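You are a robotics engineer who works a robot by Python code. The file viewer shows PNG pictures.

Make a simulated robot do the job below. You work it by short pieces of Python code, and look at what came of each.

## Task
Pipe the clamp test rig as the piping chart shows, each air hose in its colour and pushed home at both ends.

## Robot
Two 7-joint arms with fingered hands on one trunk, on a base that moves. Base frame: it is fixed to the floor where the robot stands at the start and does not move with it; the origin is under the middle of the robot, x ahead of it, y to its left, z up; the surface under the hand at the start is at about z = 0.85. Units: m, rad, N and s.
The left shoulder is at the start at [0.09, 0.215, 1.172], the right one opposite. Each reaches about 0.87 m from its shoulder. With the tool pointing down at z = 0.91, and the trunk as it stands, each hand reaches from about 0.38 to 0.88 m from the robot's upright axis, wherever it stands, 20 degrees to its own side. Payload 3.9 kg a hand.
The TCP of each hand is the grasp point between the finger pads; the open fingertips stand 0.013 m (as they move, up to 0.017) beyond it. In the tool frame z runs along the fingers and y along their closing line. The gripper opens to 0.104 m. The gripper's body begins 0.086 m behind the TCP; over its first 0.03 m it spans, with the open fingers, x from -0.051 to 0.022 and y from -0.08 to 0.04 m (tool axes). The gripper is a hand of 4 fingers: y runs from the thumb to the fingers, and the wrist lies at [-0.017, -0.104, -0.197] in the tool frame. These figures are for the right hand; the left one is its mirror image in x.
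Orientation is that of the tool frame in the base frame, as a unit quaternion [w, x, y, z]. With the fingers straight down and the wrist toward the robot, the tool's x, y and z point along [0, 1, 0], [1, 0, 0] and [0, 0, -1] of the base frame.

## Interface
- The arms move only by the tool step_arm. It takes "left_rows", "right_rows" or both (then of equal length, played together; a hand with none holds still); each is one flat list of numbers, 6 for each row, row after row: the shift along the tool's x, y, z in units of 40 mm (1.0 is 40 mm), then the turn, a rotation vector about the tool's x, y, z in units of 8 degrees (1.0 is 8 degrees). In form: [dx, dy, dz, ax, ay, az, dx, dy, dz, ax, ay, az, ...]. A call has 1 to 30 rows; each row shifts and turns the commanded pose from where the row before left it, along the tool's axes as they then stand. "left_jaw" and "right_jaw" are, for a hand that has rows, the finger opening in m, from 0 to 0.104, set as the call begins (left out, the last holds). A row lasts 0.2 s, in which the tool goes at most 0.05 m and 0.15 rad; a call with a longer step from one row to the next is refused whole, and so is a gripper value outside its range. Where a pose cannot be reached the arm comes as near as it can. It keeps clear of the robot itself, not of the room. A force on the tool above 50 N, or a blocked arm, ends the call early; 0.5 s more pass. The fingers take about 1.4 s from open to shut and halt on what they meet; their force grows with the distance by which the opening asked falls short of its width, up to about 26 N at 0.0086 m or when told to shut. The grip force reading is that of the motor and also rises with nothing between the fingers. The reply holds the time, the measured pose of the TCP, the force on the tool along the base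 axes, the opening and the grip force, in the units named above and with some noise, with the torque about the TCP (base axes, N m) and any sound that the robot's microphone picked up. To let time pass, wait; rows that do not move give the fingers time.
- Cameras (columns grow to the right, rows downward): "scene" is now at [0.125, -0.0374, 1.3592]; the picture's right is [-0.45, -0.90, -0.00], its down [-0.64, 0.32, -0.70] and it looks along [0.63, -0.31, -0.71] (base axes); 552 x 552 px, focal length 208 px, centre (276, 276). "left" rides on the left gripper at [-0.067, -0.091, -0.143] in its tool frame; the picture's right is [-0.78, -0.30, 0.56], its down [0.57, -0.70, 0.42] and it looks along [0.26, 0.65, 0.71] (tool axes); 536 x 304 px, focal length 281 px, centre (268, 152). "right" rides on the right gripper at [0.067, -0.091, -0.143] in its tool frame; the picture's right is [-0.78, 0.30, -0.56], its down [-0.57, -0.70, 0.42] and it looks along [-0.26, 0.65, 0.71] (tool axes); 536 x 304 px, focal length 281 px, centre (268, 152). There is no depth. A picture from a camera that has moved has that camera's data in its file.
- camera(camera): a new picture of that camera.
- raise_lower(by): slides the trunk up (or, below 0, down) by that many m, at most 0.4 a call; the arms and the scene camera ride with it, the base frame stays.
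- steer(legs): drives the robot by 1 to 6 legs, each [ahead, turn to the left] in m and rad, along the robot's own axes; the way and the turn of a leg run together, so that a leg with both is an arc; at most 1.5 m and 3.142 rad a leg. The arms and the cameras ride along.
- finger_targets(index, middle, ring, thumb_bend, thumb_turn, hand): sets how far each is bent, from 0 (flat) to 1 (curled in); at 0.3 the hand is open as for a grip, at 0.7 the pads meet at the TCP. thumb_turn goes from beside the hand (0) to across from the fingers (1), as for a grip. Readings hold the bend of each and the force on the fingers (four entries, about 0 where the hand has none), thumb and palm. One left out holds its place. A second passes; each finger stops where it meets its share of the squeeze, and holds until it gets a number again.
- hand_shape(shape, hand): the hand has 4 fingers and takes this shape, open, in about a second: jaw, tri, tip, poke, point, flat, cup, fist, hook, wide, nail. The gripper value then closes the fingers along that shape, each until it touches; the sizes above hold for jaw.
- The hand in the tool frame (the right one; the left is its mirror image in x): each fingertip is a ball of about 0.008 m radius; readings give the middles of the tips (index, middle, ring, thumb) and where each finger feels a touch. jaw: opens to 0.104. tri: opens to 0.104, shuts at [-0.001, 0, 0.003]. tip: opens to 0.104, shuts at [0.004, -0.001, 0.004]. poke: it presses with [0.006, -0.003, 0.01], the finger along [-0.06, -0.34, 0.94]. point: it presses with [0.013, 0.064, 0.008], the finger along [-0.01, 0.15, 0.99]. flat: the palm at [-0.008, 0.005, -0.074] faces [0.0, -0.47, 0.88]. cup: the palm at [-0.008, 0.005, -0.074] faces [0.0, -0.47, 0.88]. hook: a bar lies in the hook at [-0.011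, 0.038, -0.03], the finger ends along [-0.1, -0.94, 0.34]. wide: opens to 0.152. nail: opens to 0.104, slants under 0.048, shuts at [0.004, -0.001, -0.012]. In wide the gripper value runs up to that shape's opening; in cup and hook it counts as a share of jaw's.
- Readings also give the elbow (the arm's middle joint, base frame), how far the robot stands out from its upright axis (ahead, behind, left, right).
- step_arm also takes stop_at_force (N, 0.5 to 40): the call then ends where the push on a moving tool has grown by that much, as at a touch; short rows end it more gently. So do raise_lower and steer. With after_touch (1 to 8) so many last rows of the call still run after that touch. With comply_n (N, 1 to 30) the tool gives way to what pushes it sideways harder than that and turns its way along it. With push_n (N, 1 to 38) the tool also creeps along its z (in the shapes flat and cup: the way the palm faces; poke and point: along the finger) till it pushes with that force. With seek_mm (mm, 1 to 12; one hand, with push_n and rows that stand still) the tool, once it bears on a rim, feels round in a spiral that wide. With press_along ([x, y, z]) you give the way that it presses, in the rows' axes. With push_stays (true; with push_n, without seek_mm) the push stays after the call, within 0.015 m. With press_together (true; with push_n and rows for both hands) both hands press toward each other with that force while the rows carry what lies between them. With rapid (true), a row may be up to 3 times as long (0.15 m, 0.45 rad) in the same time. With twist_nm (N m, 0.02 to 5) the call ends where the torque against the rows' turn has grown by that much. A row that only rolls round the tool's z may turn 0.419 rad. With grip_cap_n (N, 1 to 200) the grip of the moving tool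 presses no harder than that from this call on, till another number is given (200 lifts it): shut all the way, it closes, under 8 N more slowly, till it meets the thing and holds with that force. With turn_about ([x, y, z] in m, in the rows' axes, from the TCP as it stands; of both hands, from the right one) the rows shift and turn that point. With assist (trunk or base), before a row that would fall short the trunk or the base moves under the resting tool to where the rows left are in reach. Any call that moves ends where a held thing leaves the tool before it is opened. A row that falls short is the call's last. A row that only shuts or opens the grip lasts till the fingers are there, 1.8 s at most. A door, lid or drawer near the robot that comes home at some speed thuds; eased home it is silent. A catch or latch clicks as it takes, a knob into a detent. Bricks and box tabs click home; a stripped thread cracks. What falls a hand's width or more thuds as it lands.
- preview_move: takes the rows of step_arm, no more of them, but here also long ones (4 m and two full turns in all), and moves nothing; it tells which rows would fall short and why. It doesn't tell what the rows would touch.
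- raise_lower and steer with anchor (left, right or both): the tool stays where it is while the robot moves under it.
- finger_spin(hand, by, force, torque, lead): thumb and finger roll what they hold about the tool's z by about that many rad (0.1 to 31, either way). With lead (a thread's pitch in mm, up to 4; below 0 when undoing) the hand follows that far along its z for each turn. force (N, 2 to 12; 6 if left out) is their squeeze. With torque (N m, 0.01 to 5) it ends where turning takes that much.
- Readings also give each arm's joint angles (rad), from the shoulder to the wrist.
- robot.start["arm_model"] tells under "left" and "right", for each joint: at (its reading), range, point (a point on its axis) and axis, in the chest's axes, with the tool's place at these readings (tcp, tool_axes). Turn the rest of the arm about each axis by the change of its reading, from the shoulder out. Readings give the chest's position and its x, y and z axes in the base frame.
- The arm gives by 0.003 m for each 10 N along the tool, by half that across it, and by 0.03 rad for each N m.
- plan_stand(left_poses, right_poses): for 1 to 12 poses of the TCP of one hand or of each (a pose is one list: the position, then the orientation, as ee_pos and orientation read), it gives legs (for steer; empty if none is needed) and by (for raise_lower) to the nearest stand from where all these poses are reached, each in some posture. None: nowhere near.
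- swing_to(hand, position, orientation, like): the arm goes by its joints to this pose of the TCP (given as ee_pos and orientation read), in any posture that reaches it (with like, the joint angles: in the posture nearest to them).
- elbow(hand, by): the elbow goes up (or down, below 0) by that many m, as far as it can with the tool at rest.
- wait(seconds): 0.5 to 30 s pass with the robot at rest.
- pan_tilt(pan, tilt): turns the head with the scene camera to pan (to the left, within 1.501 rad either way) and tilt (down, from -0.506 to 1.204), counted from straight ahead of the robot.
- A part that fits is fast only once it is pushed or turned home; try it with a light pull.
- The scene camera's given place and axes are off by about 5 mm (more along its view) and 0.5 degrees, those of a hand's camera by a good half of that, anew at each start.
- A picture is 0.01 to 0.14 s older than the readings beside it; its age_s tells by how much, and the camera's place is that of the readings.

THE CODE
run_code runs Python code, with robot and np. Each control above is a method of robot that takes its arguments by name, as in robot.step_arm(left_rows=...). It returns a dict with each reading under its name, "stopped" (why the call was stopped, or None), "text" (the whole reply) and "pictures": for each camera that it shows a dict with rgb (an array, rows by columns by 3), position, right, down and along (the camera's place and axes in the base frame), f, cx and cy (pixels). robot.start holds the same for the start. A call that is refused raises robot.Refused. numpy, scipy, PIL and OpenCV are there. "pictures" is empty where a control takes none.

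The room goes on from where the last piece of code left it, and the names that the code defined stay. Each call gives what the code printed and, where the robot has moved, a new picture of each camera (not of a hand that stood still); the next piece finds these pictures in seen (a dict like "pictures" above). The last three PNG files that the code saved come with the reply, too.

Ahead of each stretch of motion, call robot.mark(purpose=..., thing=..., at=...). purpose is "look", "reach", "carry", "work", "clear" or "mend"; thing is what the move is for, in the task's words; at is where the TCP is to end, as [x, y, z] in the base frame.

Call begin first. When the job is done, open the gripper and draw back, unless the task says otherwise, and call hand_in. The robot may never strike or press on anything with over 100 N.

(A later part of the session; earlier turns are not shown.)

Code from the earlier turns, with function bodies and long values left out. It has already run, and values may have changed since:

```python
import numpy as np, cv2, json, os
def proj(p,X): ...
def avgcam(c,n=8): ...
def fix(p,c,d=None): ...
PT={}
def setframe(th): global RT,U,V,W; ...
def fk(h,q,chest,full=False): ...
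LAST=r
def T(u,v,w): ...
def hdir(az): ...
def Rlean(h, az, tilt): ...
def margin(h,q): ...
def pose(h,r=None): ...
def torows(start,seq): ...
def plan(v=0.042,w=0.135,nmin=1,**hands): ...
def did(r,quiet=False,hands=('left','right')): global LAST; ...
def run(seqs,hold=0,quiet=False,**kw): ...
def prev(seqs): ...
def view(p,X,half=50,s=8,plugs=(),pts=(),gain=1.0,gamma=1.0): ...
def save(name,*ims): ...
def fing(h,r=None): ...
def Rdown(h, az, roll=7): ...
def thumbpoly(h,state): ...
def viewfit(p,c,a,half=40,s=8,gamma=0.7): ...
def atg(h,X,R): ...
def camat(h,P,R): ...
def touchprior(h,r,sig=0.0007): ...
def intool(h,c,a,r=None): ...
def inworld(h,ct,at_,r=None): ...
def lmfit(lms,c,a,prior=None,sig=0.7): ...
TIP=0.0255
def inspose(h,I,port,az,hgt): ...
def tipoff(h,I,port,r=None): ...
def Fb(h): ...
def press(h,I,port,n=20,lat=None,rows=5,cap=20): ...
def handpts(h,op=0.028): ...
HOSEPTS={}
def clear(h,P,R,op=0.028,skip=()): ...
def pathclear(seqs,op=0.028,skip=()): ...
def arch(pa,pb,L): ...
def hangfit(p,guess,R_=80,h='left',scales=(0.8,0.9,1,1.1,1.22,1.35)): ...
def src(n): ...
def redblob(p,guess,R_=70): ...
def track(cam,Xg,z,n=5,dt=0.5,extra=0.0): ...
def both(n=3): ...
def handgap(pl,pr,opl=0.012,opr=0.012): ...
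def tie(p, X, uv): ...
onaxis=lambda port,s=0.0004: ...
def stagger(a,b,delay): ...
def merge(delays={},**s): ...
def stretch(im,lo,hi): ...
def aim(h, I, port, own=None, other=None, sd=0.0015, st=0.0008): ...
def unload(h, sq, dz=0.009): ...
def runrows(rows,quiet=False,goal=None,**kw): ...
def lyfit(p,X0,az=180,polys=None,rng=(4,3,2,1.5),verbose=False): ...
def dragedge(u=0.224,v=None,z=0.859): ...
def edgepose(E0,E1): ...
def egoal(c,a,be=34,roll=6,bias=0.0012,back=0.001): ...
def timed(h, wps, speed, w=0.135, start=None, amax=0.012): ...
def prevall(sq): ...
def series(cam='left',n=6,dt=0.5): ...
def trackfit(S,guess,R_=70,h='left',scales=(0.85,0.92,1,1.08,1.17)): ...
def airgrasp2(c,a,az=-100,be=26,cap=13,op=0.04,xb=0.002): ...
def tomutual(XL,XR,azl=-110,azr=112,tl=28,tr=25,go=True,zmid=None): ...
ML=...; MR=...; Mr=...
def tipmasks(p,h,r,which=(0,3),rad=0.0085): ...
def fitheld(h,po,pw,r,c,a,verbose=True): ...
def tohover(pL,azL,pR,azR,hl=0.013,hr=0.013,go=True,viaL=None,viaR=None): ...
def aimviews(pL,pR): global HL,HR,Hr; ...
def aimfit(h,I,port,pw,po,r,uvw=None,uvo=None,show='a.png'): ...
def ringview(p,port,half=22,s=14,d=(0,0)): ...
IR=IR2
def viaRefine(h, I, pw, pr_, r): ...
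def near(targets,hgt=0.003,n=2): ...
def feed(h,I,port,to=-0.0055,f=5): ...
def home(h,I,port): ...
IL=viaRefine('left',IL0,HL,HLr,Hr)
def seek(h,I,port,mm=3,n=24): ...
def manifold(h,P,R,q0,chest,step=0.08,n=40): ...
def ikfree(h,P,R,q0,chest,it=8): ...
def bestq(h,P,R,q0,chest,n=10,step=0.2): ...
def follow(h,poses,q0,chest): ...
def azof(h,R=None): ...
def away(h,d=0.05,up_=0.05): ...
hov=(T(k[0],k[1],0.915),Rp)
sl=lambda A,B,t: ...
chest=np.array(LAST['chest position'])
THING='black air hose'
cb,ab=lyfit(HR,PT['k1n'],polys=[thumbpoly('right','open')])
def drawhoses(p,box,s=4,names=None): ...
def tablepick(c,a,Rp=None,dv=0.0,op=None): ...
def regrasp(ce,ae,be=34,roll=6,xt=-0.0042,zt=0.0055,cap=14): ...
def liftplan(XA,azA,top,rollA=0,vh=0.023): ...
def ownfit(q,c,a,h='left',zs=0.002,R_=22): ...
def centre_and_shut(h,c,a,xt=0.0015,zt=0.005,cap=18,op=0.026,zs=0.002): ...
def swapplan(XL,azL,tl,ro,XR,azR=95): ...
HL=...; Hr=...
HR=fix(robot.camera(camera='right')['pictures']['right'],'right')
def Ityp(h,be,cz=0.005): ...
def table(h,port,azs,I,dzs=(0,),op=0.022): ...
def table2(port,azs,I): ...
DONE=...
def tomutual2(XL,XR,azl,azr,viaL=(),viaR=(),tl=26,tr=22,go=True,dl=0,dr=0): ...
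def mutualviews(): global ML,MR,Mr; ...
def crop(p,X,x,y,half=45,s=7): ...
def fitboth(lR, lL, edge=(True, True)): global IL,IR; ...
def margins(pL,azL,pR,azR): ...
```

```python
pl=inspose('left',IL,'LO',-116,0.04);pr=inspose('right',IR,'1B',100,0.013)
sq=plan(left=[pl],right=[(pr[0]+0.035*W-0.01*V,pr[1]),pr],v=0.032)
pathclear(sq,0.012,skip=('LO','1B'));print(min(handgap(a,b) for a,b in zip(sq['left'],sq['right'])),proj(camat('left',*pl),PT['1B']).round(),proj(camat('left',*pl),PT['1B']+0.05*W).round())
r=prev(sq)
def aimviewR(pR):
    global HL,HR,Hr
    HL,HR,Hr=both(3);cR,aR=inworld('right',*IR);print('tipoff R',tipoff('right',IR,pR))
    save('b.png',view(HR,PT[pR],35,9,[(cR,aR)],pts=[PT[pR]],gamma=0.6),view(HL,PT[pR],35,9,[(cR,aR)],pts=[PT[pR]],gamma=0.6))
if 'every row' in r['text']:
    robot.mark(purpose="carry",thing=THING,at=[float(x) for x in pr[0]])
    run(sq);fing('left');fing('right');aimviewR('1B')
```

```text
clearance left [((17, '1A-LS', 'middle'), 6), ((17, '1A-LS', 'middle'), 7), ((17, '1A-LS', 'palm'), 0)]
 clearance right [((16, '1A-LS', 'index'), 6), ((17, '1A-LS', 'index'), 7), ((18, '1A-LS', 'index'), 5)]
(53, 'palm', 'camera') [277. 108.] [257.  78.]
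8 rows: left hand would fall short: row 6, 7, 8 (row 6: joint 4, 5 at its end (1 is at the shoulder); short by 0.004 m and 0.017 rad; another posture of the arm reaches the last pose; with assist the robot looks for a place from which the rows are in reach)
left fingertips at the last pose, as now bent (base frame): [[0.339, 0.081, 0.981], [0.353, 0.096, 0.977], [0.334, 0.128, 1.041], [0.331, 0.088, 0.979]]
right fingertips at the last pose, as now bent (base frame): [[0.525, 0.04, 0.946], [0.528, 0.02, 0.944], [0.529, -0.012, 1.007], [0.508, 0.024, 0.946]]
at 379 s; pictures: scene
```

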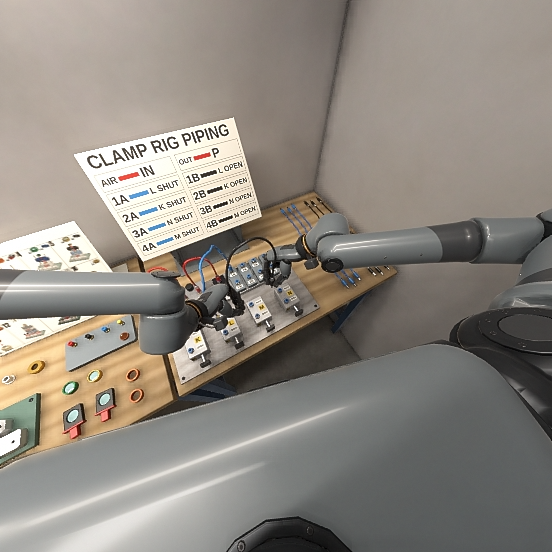

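```python
pl=atg('left',T(0.35,-0.003,0.982),Rlean('left',-116,26))
sq=plan(left=[pl],right=[(pr[0]+0.035*W-0.01*V,pr[1]),pr],v=0.032)
pathclear(sq,0.012,skip=('LO','1B'));print(min(handgap(a,b) for a,b in zip(sq['left'],sq['right'])),proj(camat('left',*pl),PT['1B']).round(),proj(camat('left',*pl),PT['1B']+0.05*W).round())
r=prev(sq)
if 'every row' in r['text']:
    robot.mark(purpose="carry",thing=THING,at=[float(x) for x in pr[0]])
    run(sq);fing('left');fing('right');aimviewR('1B')
```

```text
clearance left [((8, '1A-LS', 'middle'), 5), ((8, '1A-LS', 'middle'), 6), ((9, '1A-LS', 'middle'), 7)]
 clearance right [((16, '1A-LS', 'index'), 6), ((17, '1A-LS', 'index'), 7), ((18, '1A-LS', 'index'), 5)]
(66, 'palm', 'camera') [252. 106.] [243.  73.]
8 rows: every row is in reach
left fingertips at the last pose, as now bent (base frame): [[0.34, 0.081, 0.987], [0.352, 0.094, 0.976], [0.345, 0.144, 1.031], [0.332, 0.088, 0.984]]
right fingertips at the last pose, as now bent (base frame): [[0.525, 0.04, 0.946], [0.528, 0.02, 0.944], [0.529, -0.012, 1.007], [0.508, 0.024, 0.946]]
t 382.1 stopped None
  left pinch [ 0.3483 -0.0082  0.9822] F [-1.0, 0.5, -0.8] open 0.0021 grip 12.9 q [0.951, 1.47, -1.548, 2.47, -2.85, 0.606, -1.328]
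  right pinch [ 0.5075 -0.1041  0.9452] F [-0.1, -0.1, -0.1] open 0.0038 grip 12.9 q [0.698, 0.712, -1.265, 1.873, 0.33, -0.867, 1.14]
  > left joints allow a turn about the tool's z of: [2.443, -5.585]
  > right joints allow a turn about the tool's z of: [1.745, -0.698]
  err left [-0.6 -0.6 -2.9] mm 0.17 deg
  err right [0.3 1.  1. ] mm 0.07 deg
   left_bend [0.72, 0.66, 1.0, 0.69, 1.0]
   left_finger forces [8.2, 13.0, 0.0, 0.0, 10.7, 0.1]
   left_fingertips [[-0.0077, 0.0013, 0.002], [0.0108, 0.0126, 0.0054], [0.0302, -0.0043, -0.0655], [-0.0016, -0.0073, 0.0021]]
   left_touch [[-0.0034, 0.0055, 0.0026], [0.0081, 0.0095, 0.0052], None, [0.0013, -0.0017, 0.0035]]
   left_wrist_torque [-0.03, -0.02, 0.0]
   right_bend [0.68, 0.71, 1.0, 0.67, 1.0]
   right_finger forces [10.1, 4.2, 0.0, 0.1, 10.3, 0.0]
   right_fingertips [[0.0079, 0.0095, 0.0043], [-0.011, 0.0042, 0.0036], [-0.0299, -0.0046, -0.0646], [0.0001, -0.0109, 0.002]]
   right_touch [[0.0049, 0.0065, 0.0028], [-0.0061, 0.0027, 0.0052], None, [0.0002, -0.0052, 0.0028]]
   right_wrist_torque [0.01, 0.0, 0.03]
tipoff R [ 0.3  1.  14. ]
at 382 s; pictures: scene, right, left, b.png
```

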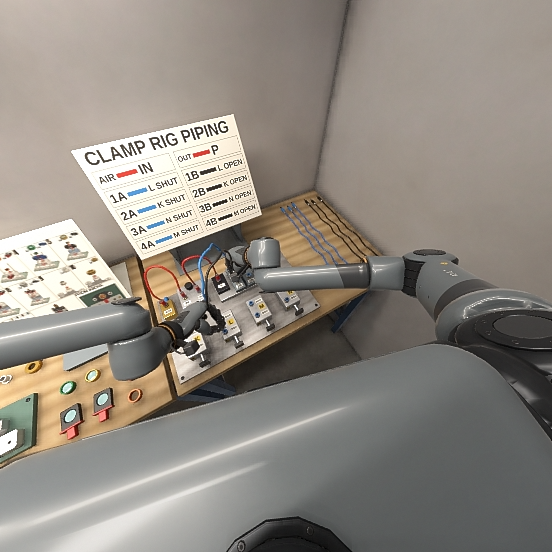

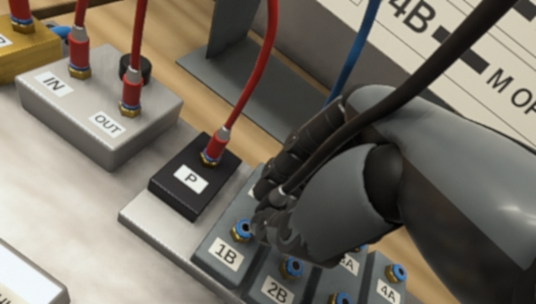

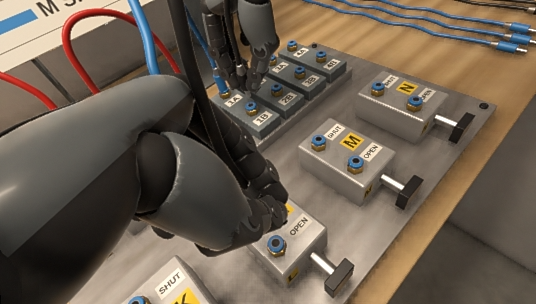

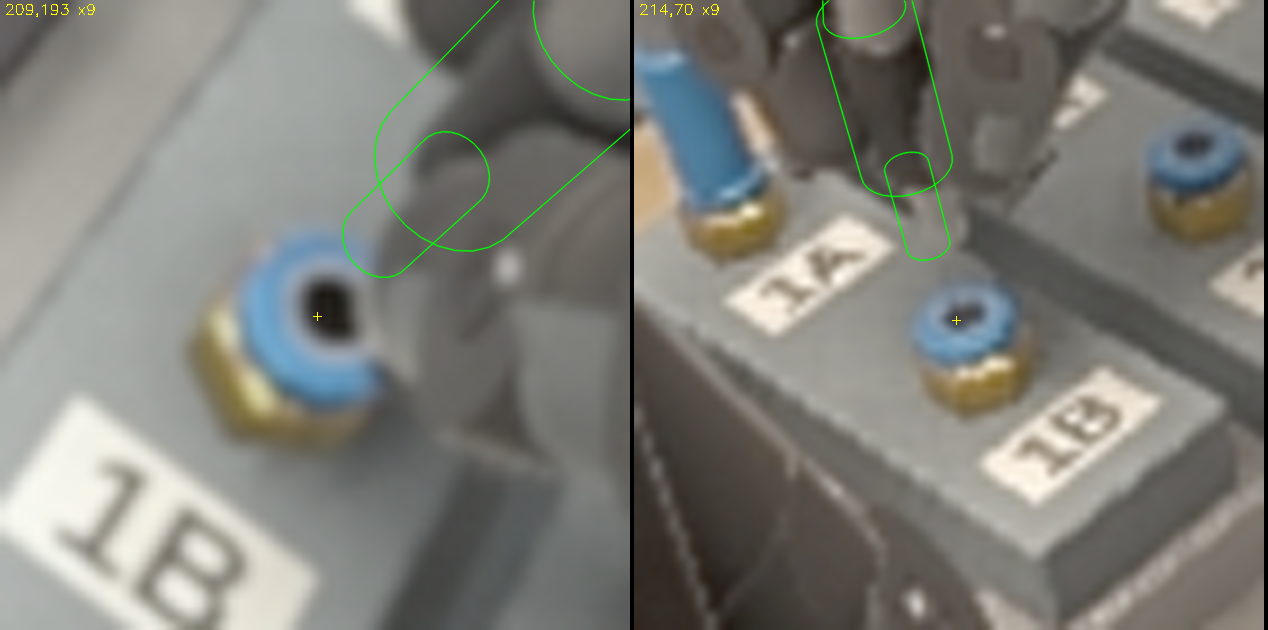

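```python
dR,IR2=aimfit('right',IR,'1B',HR,HL,Hr,uvw=(245.4,227.2),uvo=(250.7,105.1))
d2=aim('right',IR,'1B',(HR,np.array([245.4,227.2])),(HL,np.array([250.7,105.1]),(248.3,96.4)),st=0.001)
```

```text
own port res [ 1.1 -0.9]
other port res [ 0.8 -0.5]
fit n 50 rms 0.76 sd mm [0.6 0.4 0.6] deg [0.5 0.8] off [[-0.2, 0.3, -0.0], [-0.2, -0.3, -0.0]]
tip-port [-2.2  0.8 15. ] axis [-0.021 -0.002 -1.   ] vs model [-2.  -0.1  1. ]
aim: tip-port [-0.7  0.8 14.2] port shift [ 1.  -0.2  0.1] tip shift [-0.  -0.5  0.3] res [-0.3  0.  -0.2  0.3]
at 382 s; pictures: a.png
```

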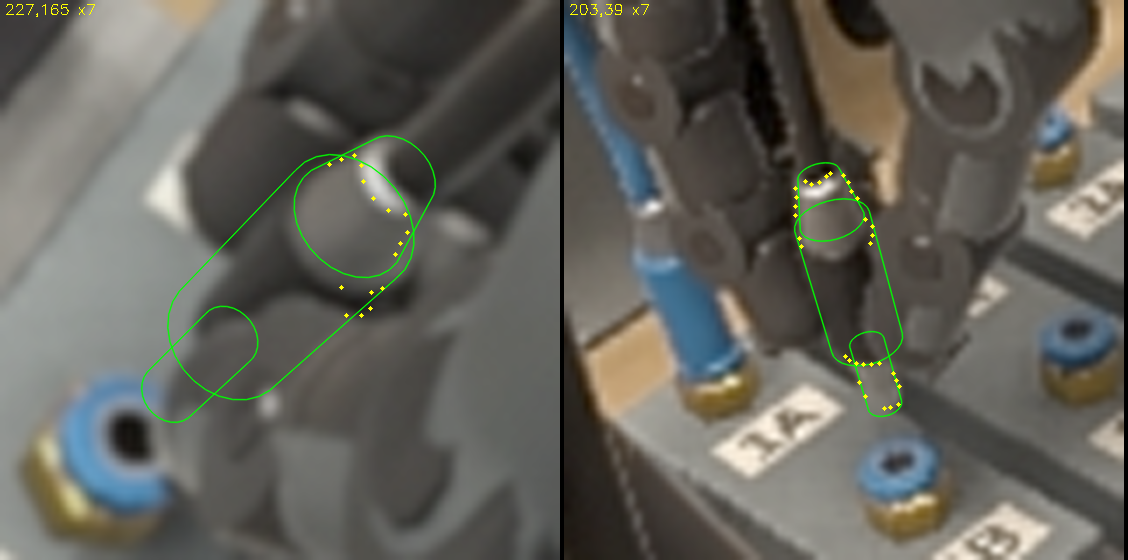

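```python
def setoff(h,I,port,d):
    # shift the in-hand model so that tip-port equals d (bench axes, m)
    c,a=inworld(h,*I);return intool(h,c+(np.array(d)-tipoff(h,I,port)*1e-3)@RT.T,a)
IR=setoff('right',IR,'1B',(-0.0013,0.0008,0.0146))
robot.mark(purpose="work",thing=THING,at=[float(x) for x in inspose('right',IR,'1B',100,-0.0135)[0]])
near({'right':(IR,'1B')})
def nearview(h,I,port,po=True):
    global HL,HR,Hr
    HL,HR,Hr=both(3);c,a=inworld(h,*I);pw,pp=(HR,HL) if h=='right' else (HL,HR)
    ims=[view(pw,PT[port],20,12,gamma=0.7)]+([view(pp,PT[port],20,12,gamma=0.7),view(pp,PT[port],20,12,[(c,a)],pts=[PT[port]],gamma=0.7)] if po else [view(pw,PT[port],20,12,[(c,a)],pts=[PT[port]],gamma=0.7)])
    save('a.png',*ims)
nearview('right',IR,'1B')
```

```text
right near [-2.  -1.2  2.4] [ 0.6 -0.8 -0.7]
at 383 s; pictures: scene, right, a.png
```

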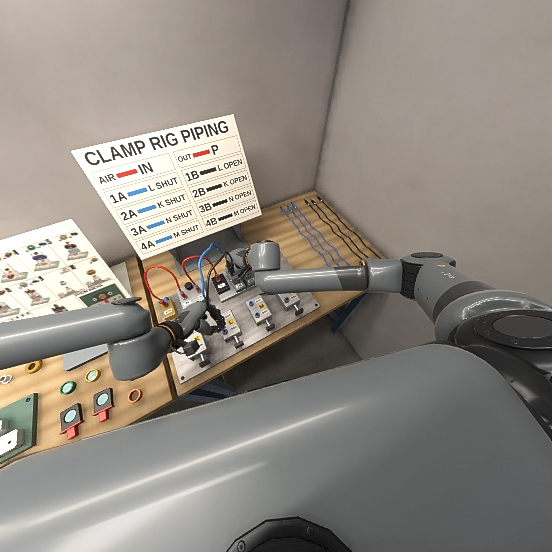

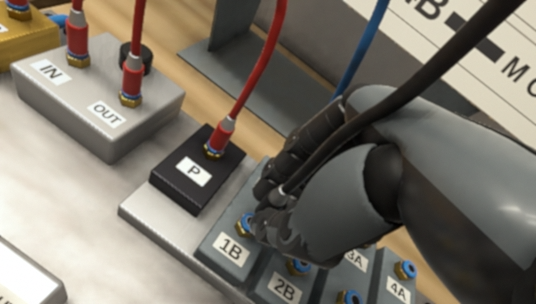

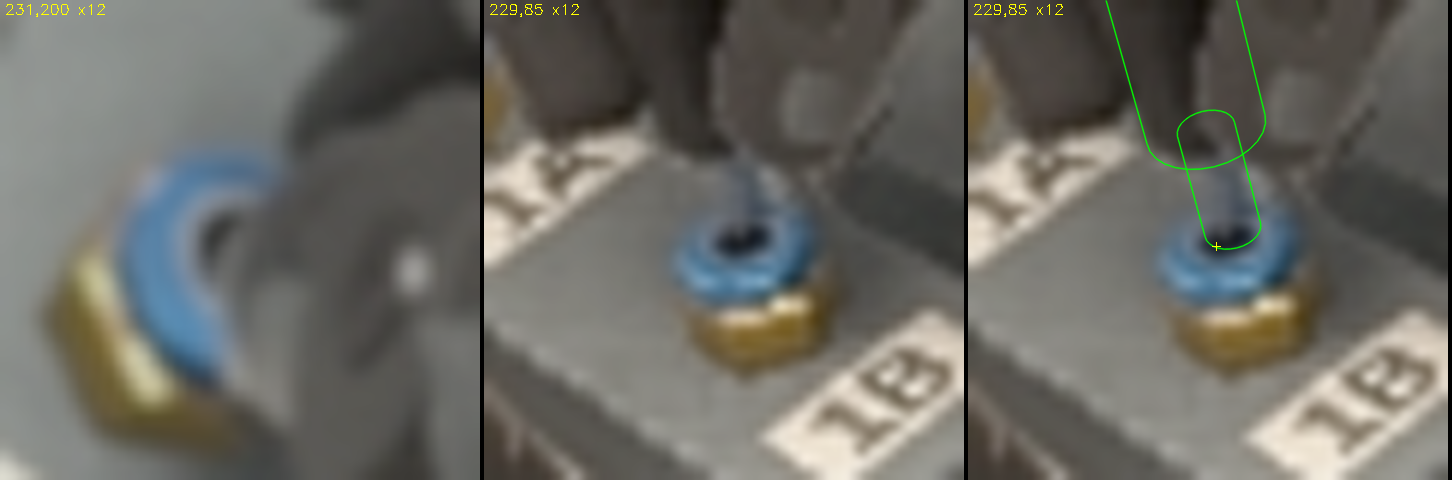

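```python
def trim(h,I,port,tol=0.8,hgt=None,n=2):
    for i in range(n):
        o=tipoff(h,I,port)
        if np.hypot(o[0],o[1])<=tol: break
        d=-o*1e-3*[1,1,0]@RT.T;R=pose(h)[1]
        runrows({h:list(R.T@d/0.04)+[0]*3},quiet=True);print(h,'trim',tipoff(h,I,port))
trim('right',IR,'1B')
okR=home('right',IR,'1B');fing('right')
nearview('right',IR,'1B')
```

```text
right trim [2.1 0.9 2.5]
right trim [-0.4  1.2  2.3]
right feed [-0.2 -1.1  2.6] [ 0.5  0.1 -0.5] stopped in row 4 (right hand): the force on the tool changed by as much as was asked; the commanded pose now lies on the row's line, as far along as the tool got
NOT IN
   right_bend [0.68, 0.71, 1.0, 0.67, 1.0]
   right_finger forces [13.9, 5.8, 0.0, 0.1, 14.7, 0.1]
   right_fingertips [[0.0079, 0.0095, 0.0043], [-0.0108, 0.0043, 0.0037], [-0.0299, -0.0046, -0.0646], [0.0012, -0.0111, 0.0021]]
   right_touch [[0.0046, 0.0066, 0.0033], [-0.0065, 0.0031, 0.0049], None, [0.0, -0.0051, 0.0023]]
   right_wrist_torque [0.0, -0.03, 0.05]
at 385 s; pictures: scene, a.png
```

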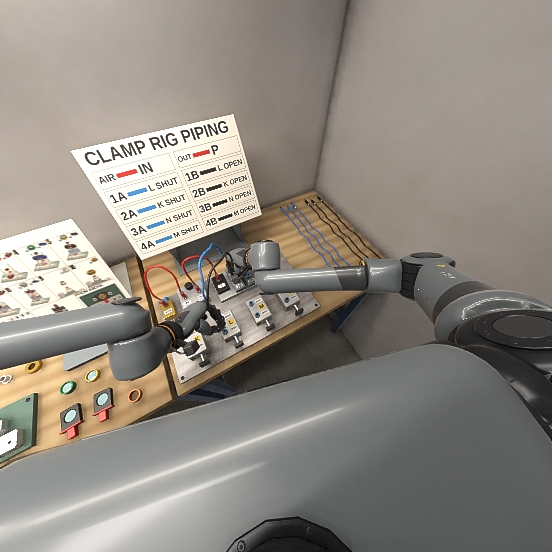

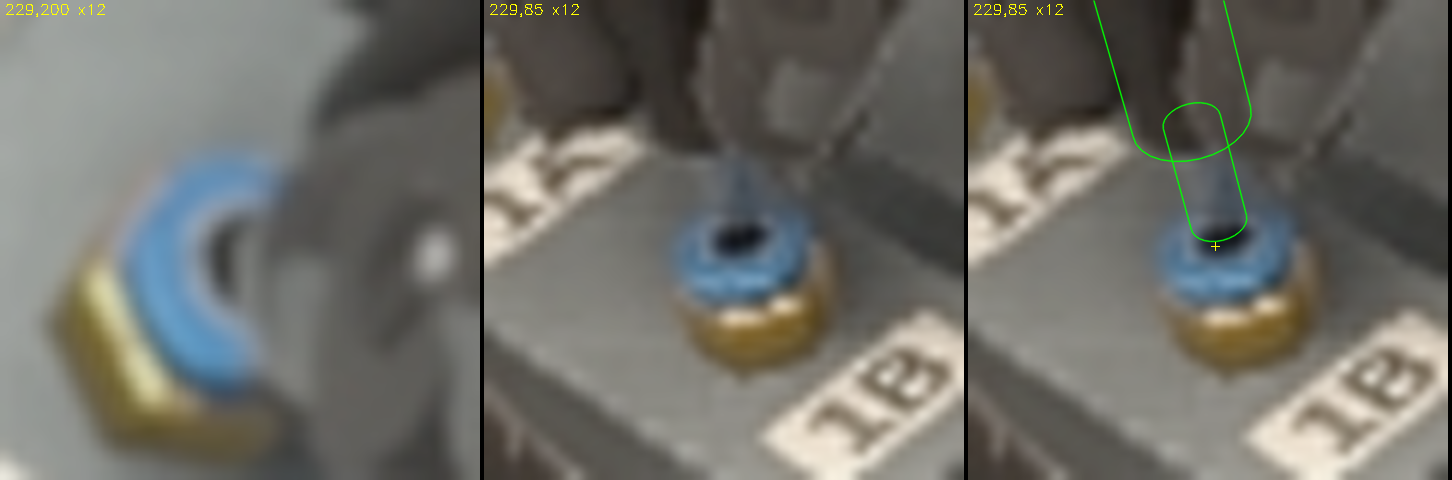

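```python
t0=LAST['t'];okR=seek('right',IR,'1B',mm=2.5);print(LAST['t']-t0);fing('right')
nearview('right',IR,'1B')
```

```text
t 396.7 stopped stopped in row 2 (right hand): it sank and bears again, or is held from two sides; the commanded pose is now the measured one
  right pinch [ 0.5068 -0.1034  0.9195] F [-4.8, -1.5, 4.9] open 0.0031 grip 20.3 q [0.653, 0.665, -1.262, 1.799, 0.291, -0.829, 1.11]
  > right joints allow a turn about the tool's z of: [1.92, -0.698]
  > the right tool went since the first touch: [-0.0025, 0.0018, -0.013]
  > heard: snap
  > stopped in row 2 (right hand): it sank and bears again, or is held from two sides; the commanded pose is now the measured one
seek [ -1.9   1.4 -11.1] [-5.  -0.2  4.9]
11.300000000000011
   right_bend [0.68, 0.72, 1.0, 0.67, 1.0]
   right_finger forces [12.9, 20.9, 0.0, 0.1, 20.2, 0.1]
   right_fingertips [[0.0079, 0.0095, 0.0043], [-0.0111, 0.0025, 0.0018], [-0.0299, -0.0046, -0.0646], [-0.0003, -0.0112, 0.0028]]
   right_touch [[0.0056, 0.0057, 0.0029], [-0.0069, 0.0024, 0.0084], None, [-0.0006, -0.0042, 0.003]]
   right_wrist_torque [-0.03, 0.08, 0.04]
at 397 s; pictures: scene, right, a.png
```

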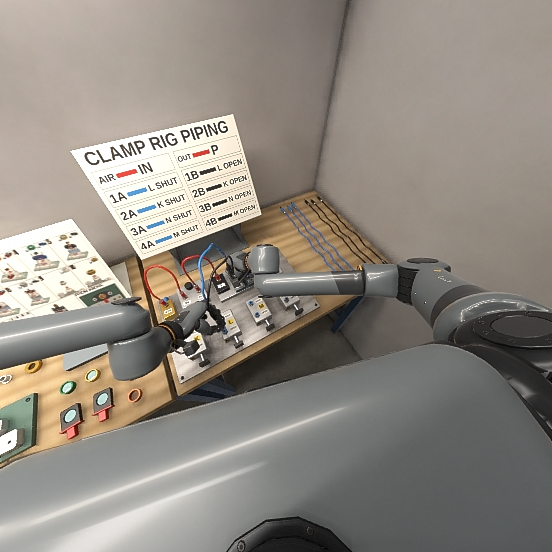

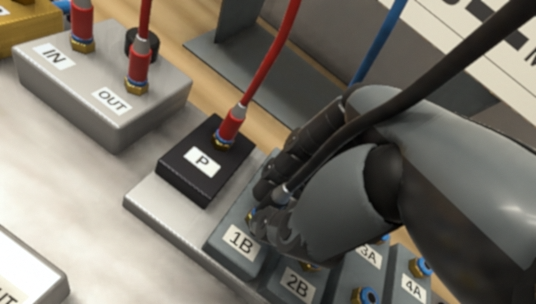

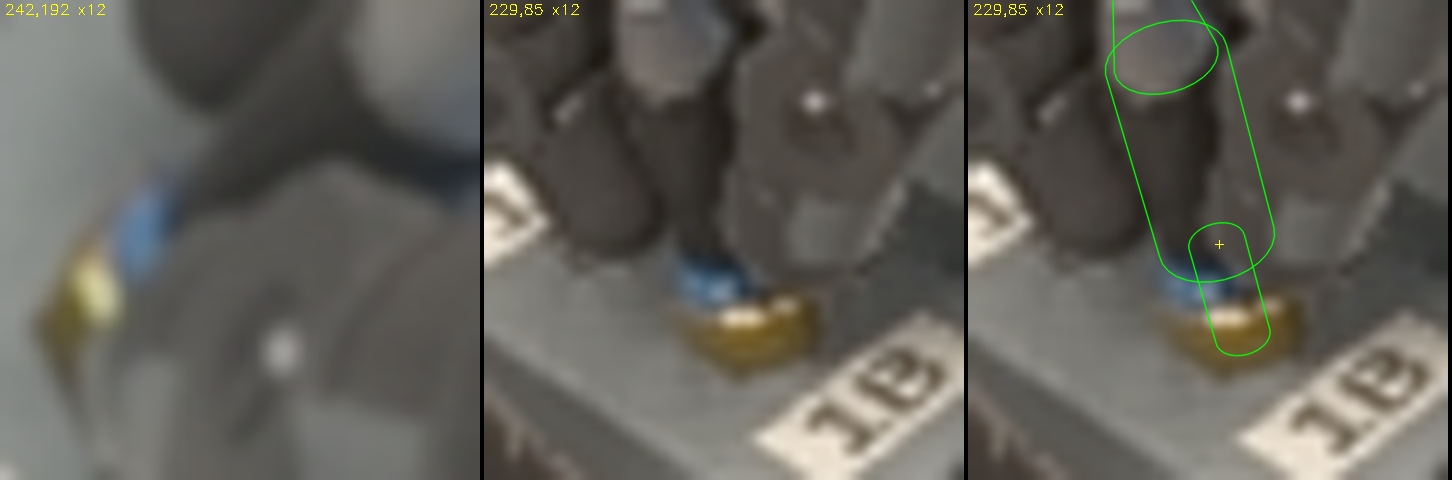

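```python
DONE.add('1B');print(LAST['left_elbow'])
pl=inspose('left',IL,'LO',-138,0.012)
for X,az,tl in((T(0.48,-0.18,0.97),130,35),(T(0.45,-0.19,0.965),125,40),(T(0.42,-0.17,0.97),120,40)):
    pr=atg('right',X,Rlean('right',az,tl));cam=camat('right',*pr);d=cam['position']-PT['LO']
    print(proj(cam,PT['LO']).round(),(d@RT).round(3),'elev',np.rad2deg(np.arcsin(d[2]/np.linalg.norm(d))).round(),(pl[1].T@d/np.linalg.norm(d)).round(2),clear('right',*pr),handgap(pl,pr))
robot.mark(purpose="carry",thing=THING,at=[float(x) for x in pl[0]])
did(robot.elbow(hand='left',by=-0.13),hands=('left',));print(LAST['left_elbow'])
```

```text
[0.2001, 0.4889, 1.3511]
[ 65. 165.] [ 0.068 -0.255  0.215] elev 39.0 [-0.42  0.76 -0.49] [(48, '2B', 'middle'), (51, '3B', 'middle'), (51, '1B', 'index')] (171, 'index', 'index')
[ 90. 168.] [ 0.039 -0.271  0.208] elev 37.0 [-0.5   0.73 -0.46] [(51, '3B', 'middle'), (52, 'NS', 'thumb'), (53, 'manifold', 'middle')] (163, 'index', 'index')
[115. 178.] [ 0.002 -0.246  0.213] elev 41.0 [-0.57  0.65 -0.51] [(59, 'M', 'middle'), (60, 'NS', 'thumb'), (66, 'manifold', 'middle')] (132, 'index', 'index')
t 398.8 stopped None
  left pinch [ 0.3467 -0.0075  0.9837] F [-0.2, -0.3, 0.4] open 0.0022 grip 12.5 q [-0.147, 1.189, -0.466, 2.368, -2.431, 0.7, -2.234]
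[0.0649, 0.4863, 1.2243]
at 399 s; pictures: scene
```

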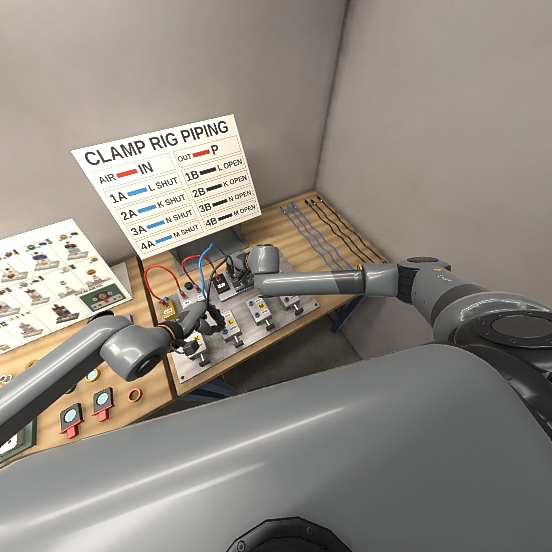

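```python
pl=inspose('left',IL,'LO',-135,0.012);pr=atg('right',T(0.45,-0.195,0.965),Rlean('right',120,38))
sq=plan(left=[(pl[0]+0.015*W,pl[1]),pl],right=away('right',0.045,0.04)+[pr],v=0.03)
pathclear({'left':sq['left']},0.012,skip=('LO',));pathclear({'right':sq['right'][1:]},0.024,skip=('1B',))
rows={'left':torows(pose('left'),[pose('left')]+sq['left']),'right':unload('right',sq['right'],0.001)}
r=robot.preview_move(**{h+'_rows':[float(v) for v in x] for h,x in rows.items()});print(r['text'].split('\n')[0])
def aimviewL(pL):
    global HL,HR,Hr
    HL,HR,Hr=both(4);c,a=inworld('left',*IL);print('tipoff L',tipoff('left',IL,pL))
    save('b.png',view(HL,PT[pL],35,9,[(c,a)],pts=[PT[pL]],gamma=0.6),view(HR,PT[pL],35,9,[(c,a)],pts=[PT[pL]],gamma=0.6))
    save('a.png',view(HL,PT[pL],20,15,gamma=0.7),view(HR,PT[pL],20,15,gamma=0.7))
if 'every row' in r['text']:
    robot.mark(purpose="carry",thing=THING,at=[float(x) for x in pl[0]])
    runrows(rows,goal={'left':pl,'right':pr},right_jaw=0.024);fing('left');aimviewL('LO')
```

```text
clearance left [((10, '1A-LS', 'middle'), 0), ((10, '1A-LS', 'middle'), 1), ((11, '1A-LS', 'middle'), 2)]
 clearance right [((13, '1A-LS', 'index'), 0), ((27, '1A-LS', 'index'), 1), ((41, '2B', 'middle'), 3)]
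every row is in reach
t 401.2 stopped None
  left pinch [ 0.3481 -0.0026  0.9516] F [-0.2, -0.5, 0.5] open 0.0022 grip 12.6 q [-0.021, 1.187, -0.642, 2.361, -2.634, 0.703, -2.496]
  right pinch [ 0.4535 -0.1905  0.9673] F [-1.2, -0.1, 0.4] open 0.0239 grip 0.0 q [0.791, 1.049, -1.145, 1.775, 1.976, -0.656, -0.147]
  > left joints allow a turn about the tool's z of: [0.349, -0.175]
  > right joints allow a turn about the tool's z of: [3.491, -1.745]
  err left [ 0.8  1.5 -0.1] mm 0.42 deg
  err right [ 4.5  0.7 -1.7] mm 0.31 deg
   left_bend [0.72, 0.66, 1.0, 0.69, 1.0]
   left_finger forces [8.1, 13.1, 0.1, 0.0, 10.8, 0.0]
   left_fingertips [[-0.0066, 0.0011, 0.0018], [0.0108, 0.0126, 0.0054], [0.0302, -0.0043, -0.0655], [-0.0016, -0.0073, 0.0021]]
   left_touch [[-0.0036, 0.0037, 0.004], [0.0078, 0.0095, 0.0051], None, [0.0015, -0.0022, 0.0024]]
   left_wrist_torque [-0.04, 0.0, 0.0]
tipoff L [ 0.6  1.5 11.9]
at 401 s; pictures: scene, right, left, b.png, a.png
```

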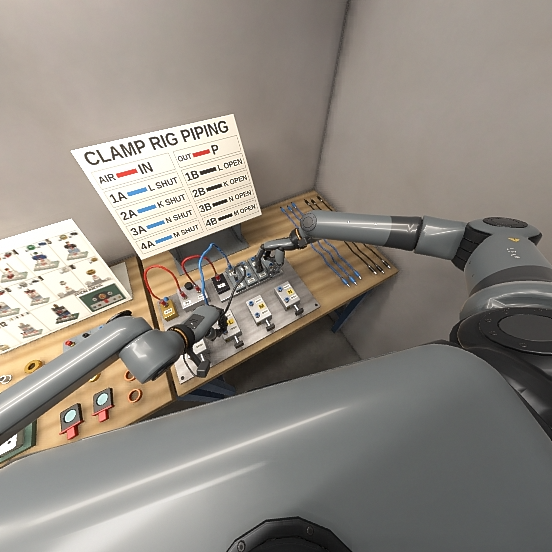

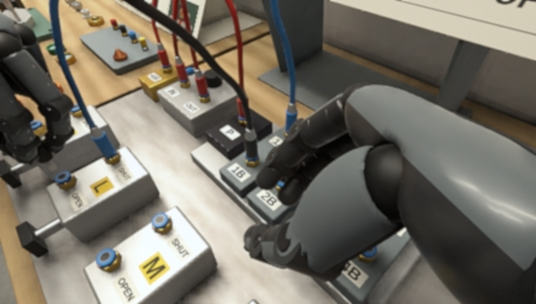

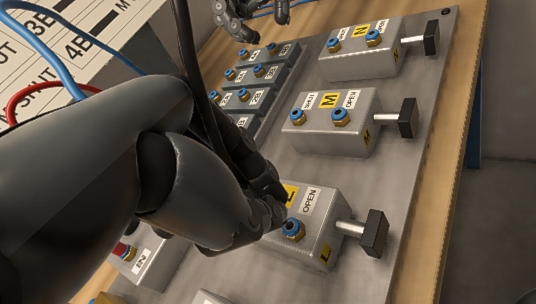

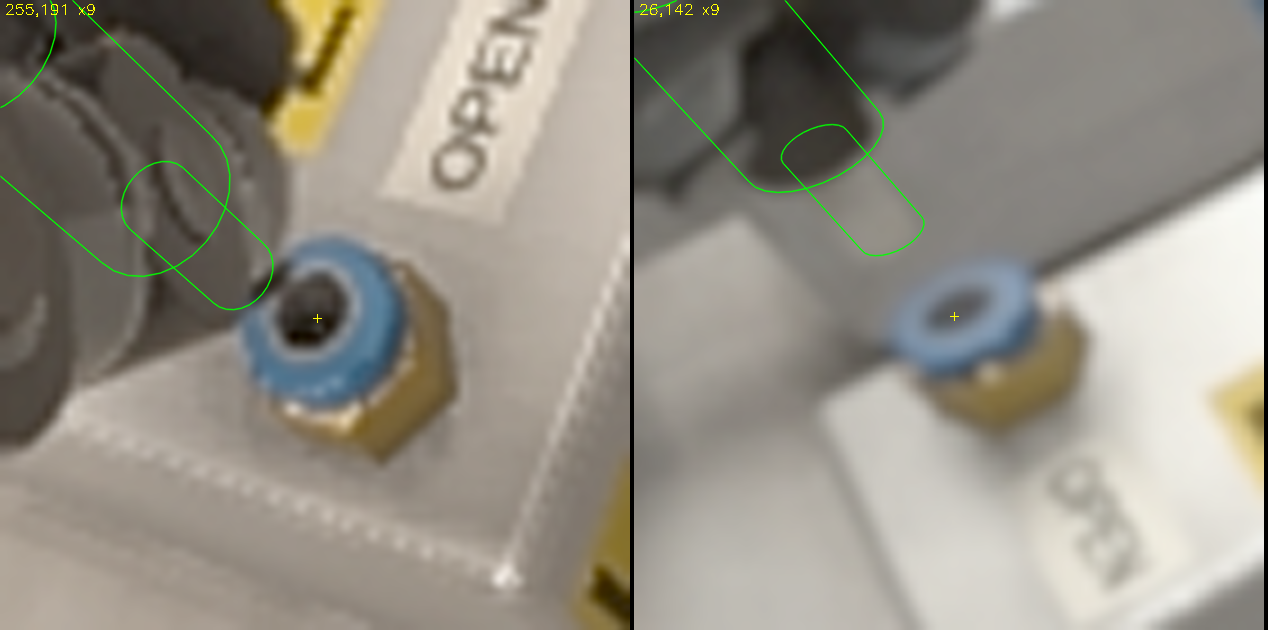

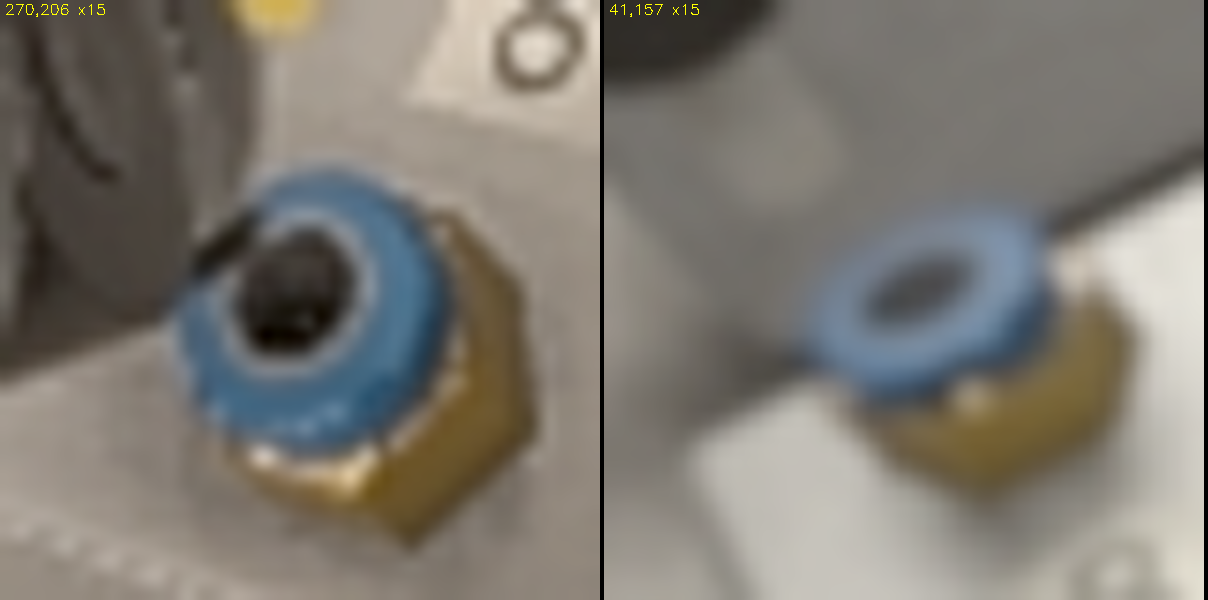

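```python
d=aim('left',IL,'LO',(HL,np.array([289.7,225.5])),(HR,np.array([61.9,176.5]),(53.7,168.7)),sd=0.001,st=0.001)
IL=setoff('left',IL,'LO',d)
def feed2(h,I,port,to=-0.006,f=5):
    o=tipoff(h,I,port)*1e-3;lat=T(-o[0],-o[1],0);R=pose(h)[1];n=max(2,int(round((o[2]-to)/0.0045)));dz=(to-o[2])/n
    rows=[]
    for i in range(n): rows+=list(R.T@(lat*(1.0 if i==0 else 0)+dz*W)/0.04)+[0]*3
    r=runrows({h:rows},quiet=True,stop_at_force=f);o=tipoff(h,I,port);print(h,'feed',o,Fb(h),(r['stopped'] or '')[:22]);return o[2]<-2.0
def home2(h,I,port):
    robot.mark(purpose="work",thing=THING,at=[float(x) for x in pose(h)[0]+(-0.0135-tipoff(h,I,port)[2]*1e-3)*W])
    t0=LAST['t']
    if feed2(h,I,port):
        F=Fb(h);ok=press(h,I,port,24,lat=T(F[0],F[1],0)*0.00012,rows=6,cap=20)
    else: ok=seek(h,I,port,mm=3)
    print('took',round(LAST['t']-t0,1))
    if ok: DONE.add(port)
    return ok
okL=home2('left',IL,'LO');fing('left');aimviewL('LO')
```

```text
aim: tip-port [-0.7  1.4 11. ] port shift [ 0.5 -0.2  0.4] tip shift [-0.7 -0.4 -0.4] res [-0.2  0.2  0.1 -0.5]
left feed [-0.1  0.3 -2.9] [ 0.5  1.2 -0.4] stopped in row 4 (left
t 404.3 stopped None
  left pinch [ 0.3478 -0.0055  0.9251] F [-1.0, 4.3, 16.9] open 0.0007 grip 19.6 q [-0.03, 1.136, -0.693, 2.288, -2.7, 0.651, -2.512]
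  > left joints allow a turn about the tool's z of: [0.349, -0.175]
  > heard: snap
press [ -0.6  -1.6 -15.4] [ 0.2  4.4 16.9]
took 3.1
   left_bend [0.72, 0.67, 1.0, 0.7, 1.0]
   left_finger forces [1.2, 19.2, 0.0, 0.0, 23.7, 0.0]
   left_fingertips [[-0.0073, 0.0008, 0.0026], [0.0111, 0.012, 0.005], [0.0302, -0.0043, -0.0655], [-0.0016, -0.0073, 0.0021]]
   left_touch [[-0.0039, 0.0071, -0.0093], [0.0072, 0.0085, 0.0046], None, [0.0011, -0.0019, 0.002]]
   left_wrist_torque [0.14, -0.1, -0.01]
tipoff L [ -0.6  -1.6 -15.4]
at 404 s; pictures: scene, left, b.png, a.png
```

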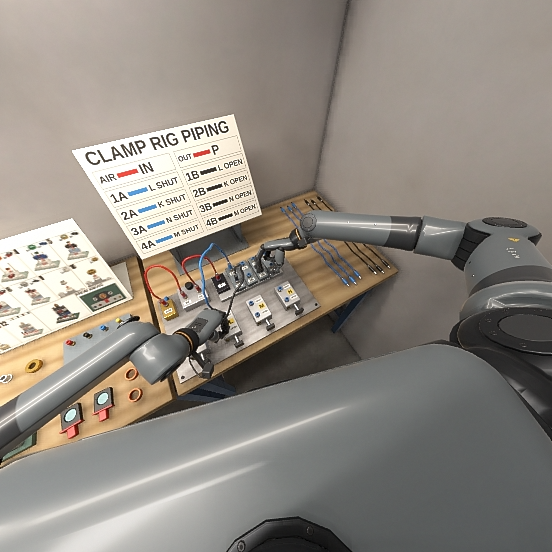

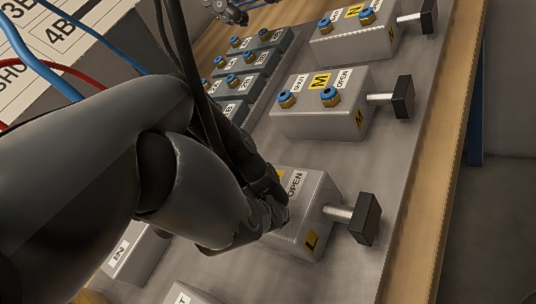

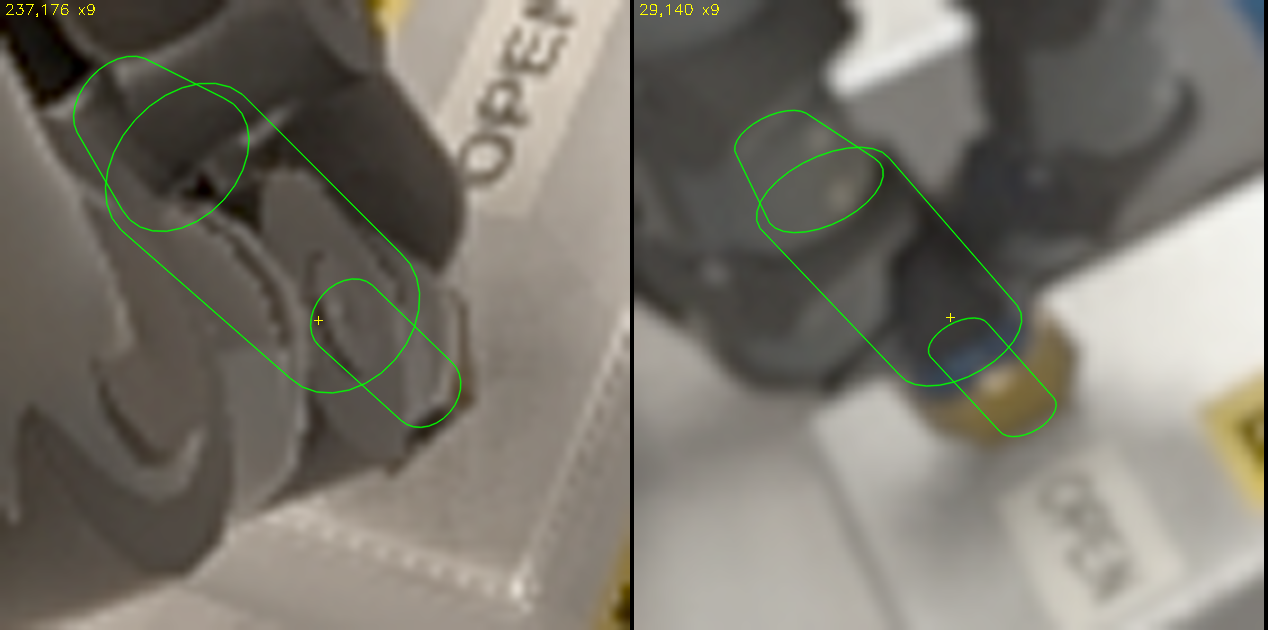

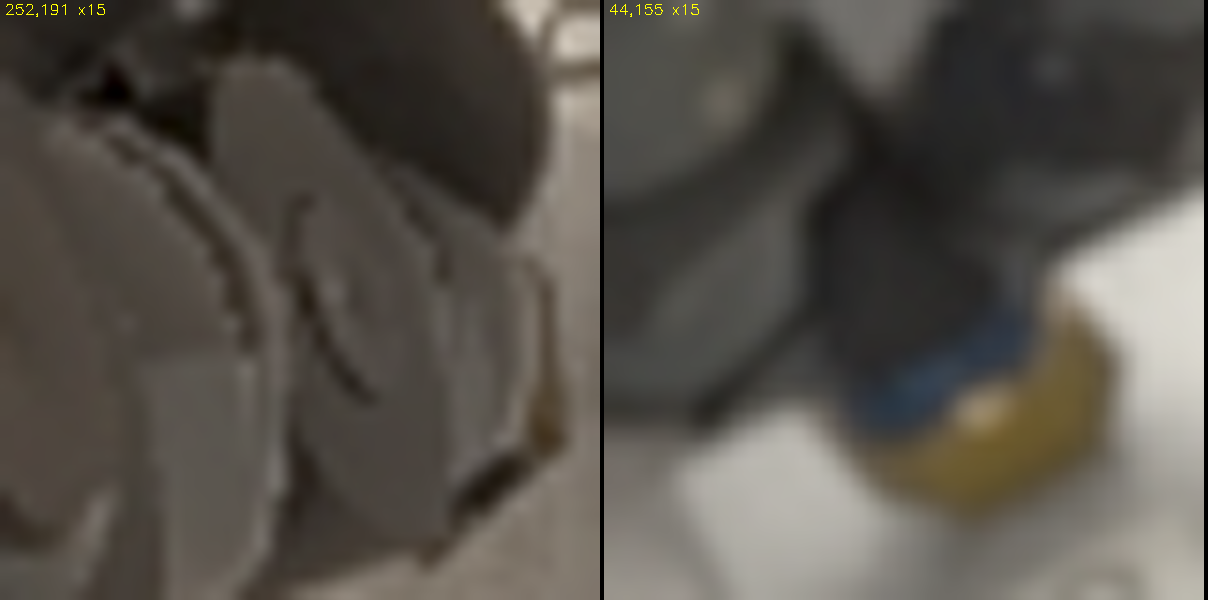

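```python
HOSEPTS['1B-LO']=arch('1B','LO',0.47)
def nextpick(name,wL,wR=None,dzL=0.008,dzR=None,go=True,opL=0.026,opR=0.02,Rp=None,skipL=(),skipR=(),hz=0.905):
    global HL,HR,Hr,cb,ab,hov
    Rp=Rdown('right',-90,0) if Rp is None else Rp;k=PT[name]@RT;hov=(T(k[0],k[1],hz),Rp);p0,R0=pose('right')
    wR=(wR or [])+[(hov[0]+0.05*W,Rp),hov]
    sq=plan(left=wL,right=wR)
    for h,sk,op in(('left',skipL,opL),('right',skipR,opR)): pathclear({h:sq[h]},op,skip=sk)
    print('gap',min(handgap(a,b) for a,b in zip(sq['left'],sq['right'])))
    rows={h:(unload(h,sq[h],dz) if dz is not None else torows(pose(h),[pose(h)]+sq[h])) for h,dz in(('left',dzL),('right',dzR))}
    r=robot.preview_move(**{h+'_rows':[float(v) for v in x] for h,x in rows.items()});print(len(rows['left'])//6,r['text'].split('\n')[0])
    if go and 'every row' in r['text']:
        robot.mark(purpose="reach",thing=THING,at=[float(x) for x in hov[0]])
        runrows(rows,goal={'right':hov,'left':wL[-1]},left_jaw=opL,right_jaw=opR)
        HL,HR,Hr=both(2);SC=fix(avgcam('scene',2),'scene')
        cb,ab=lyfit(HR,PT[name],polys=[thumbpoly('right','open')],rng=(6,4,3,2,1.5));print((cb@RT).round(4),(ab@RT).round(3))
        save('a.png',drawhoses(SC,np.array([130,190,350,380])),viewfit(HR,cb,ab,40,7));return True
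l0,RL0=pose('left');p0,R0=pose('right');Rp=Rdown('right',-90,0)
wait_=atg('left',T(0.45,-0.26,1.145),Rlean('left',-105,24))
wL=[(l0+0.03*W+0.008*hdir(70),RL0),(l0+0.065*W+0.05*hdir(100),sl(RL0,Rlean('left',-122,28),0.7)),atg('left',T(0.37,0.07,1.13),Rlean('left',-125,32)),atg('left',T(0.40,-0.08,1.21),Rlean('left',-118,30)),wait_]
wR=[(T(0.40,-0.33,0.99),sl(R0,Rp,0.55))]
THING='blue air hose'
nextpick('b2n',wL,wR,go=False,skipL=('LO',))
```

```text
clearance left [((-13, '1B-LO', 'palm'), 0), ((-9, '1B-LO', 'index'), 1), ((-2, '1B-LO', 'index'), 2)]
 clearance right [((42, 'bench', 'thumb'), 18), ((49, 'NS', 'thumb'), 1), ((50, '3B', 'middle'), 0)]
gap (110, 'thumb', 'wrist')
20 left hand would fall short: row 16, 17, 18, 19, 20 (row 16: joint 1, 2 at its end (1 is at the shoulder); short by 0.021 m and 0.017 rad; another posture of the arm reaches the last pose; with assist the robot looks for a place from which the rows are in reach)
at 404 s; pictures: scene
```

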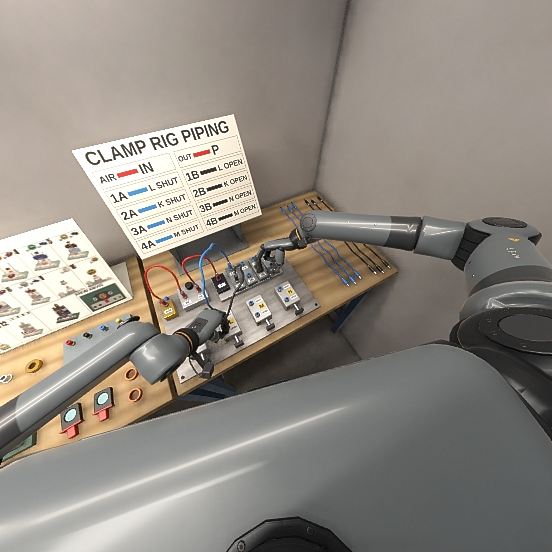

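```python
def tryleft(cands,dz=0.008):
    for k,w_ in cands.items():
        s=plan(left=w_)['left'];rows=unload('left',s,dz) if dz is not None else torows(pose('left'),s)
        r=robot.preview_move(left_rows=[float(v) for v in rows]);print(k,len(s),r['text'].split('\n')[0][:150])
wait2=atg('left',T(0.45,-0.26,1.145),Rlean('left',-108,28))
first=wL[:2]
tryleft({
'a':first+[atg('left',T(0.41,0.07,1.15),Rlean('left',-120,32)),atg('left',T(0.42,-0.10,1.21),Rlean('left',-115,30)),wait2],
'b':first+[atg('left',T(0.40,0.08,1.14),Rlean('left',-118,28)),atg('left',T(0.44,-0.08,1.21),Rlean('left',-105,24)),wait_],
'c':first+[atg('left',T(0.39,0.07,1.14),Rlean('left',-122,32)),atg('left',T(0.42,-0.08,1.21),Rlean('left',-108,32)),atg('left',T(0.45,-0.26,1.145),Rlean('left',-95,24))],
})
```

```text
a 18 left hand would fall short: row 15, 16, 17, 18, 19 (row 15: joint 1, 2 at its end (1 is at the shoulder); short by 0.007 m and 0.0 rad; another postur
b 18 every row is in reach
c 17 left hand would fall short: row 14, 15, 16, 17, 18 (row 14: joint 1, 2 at its end (1 is at the shoulder); short by 0.008 m and 0.017 rad; another post
at 404 s; pictures: scene
```

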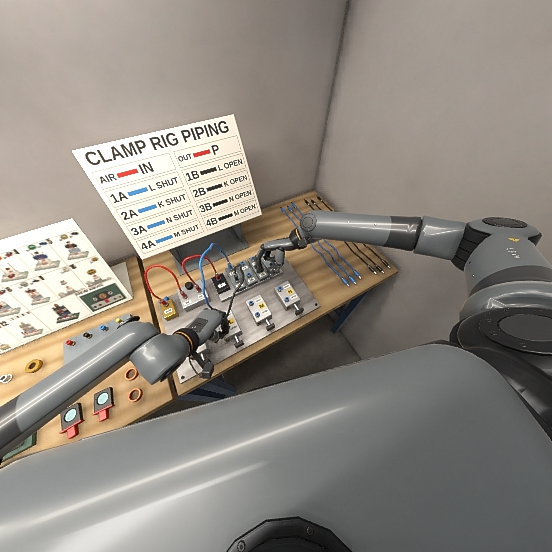

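```python
wL=first+[atg('left',T(0.40,0.08,1.14),Rlean('left',-118,28)),atg('left',T(0.44,-0.08,1.21),Rlean('left',-105,24)),wait_]
nextpick('b2n',wL,wR,skipL=('LO',));print(LAST['left_elbow'])
```

```text
clearance left [((-13, '1B-LO', 'palm'), 0), ((-8, '1B-LO', 'index'), 1), ((-1, '1B-LO', 'index'), 2)]
 clearance right [((42, 'bench', 'thumb'), 18), ((49, 'NS', 'thumb'), 1), ((50, '3B', 'middle'), 0)]
gap (110, 'thumb', 'wrist')
20 every row is in reach
t 410.3 stopped None
  left pinch [ 0.4538 -0.266   1.1459] F [-0.5, -0.2, 0.1] open 0.0266 grip 0.1 q [1.758, 0.689, -1.569, 1.785, -2.058, 0.932, -1.272]
  right pinch [ 0.3359 -0.4665  0.9004] F [0.2, 0.0, -0.7] open 0.0192 grip 0.0 q [0.442, 1.262, -1.197, 2.051, 0.459, -1.545, 2.44]
  > left joints allow a turn about the tool's z of: [0.698, -5.236]
  > right joints allow a turn about the tool's z of: [0.873, -6.283]
  err right [-0.6  0.4 -0.9] mm 0.32 deg
  err left [ 4.1 -1.2 -2. ] mm 0.61 deg
[ 0.3344 -0.4702  0.8557] [-1.    -0.027 -0.005]
[0.366, 0.2797, 1.4416]
at 410 s; pictures: scene, right, left, a.png
```

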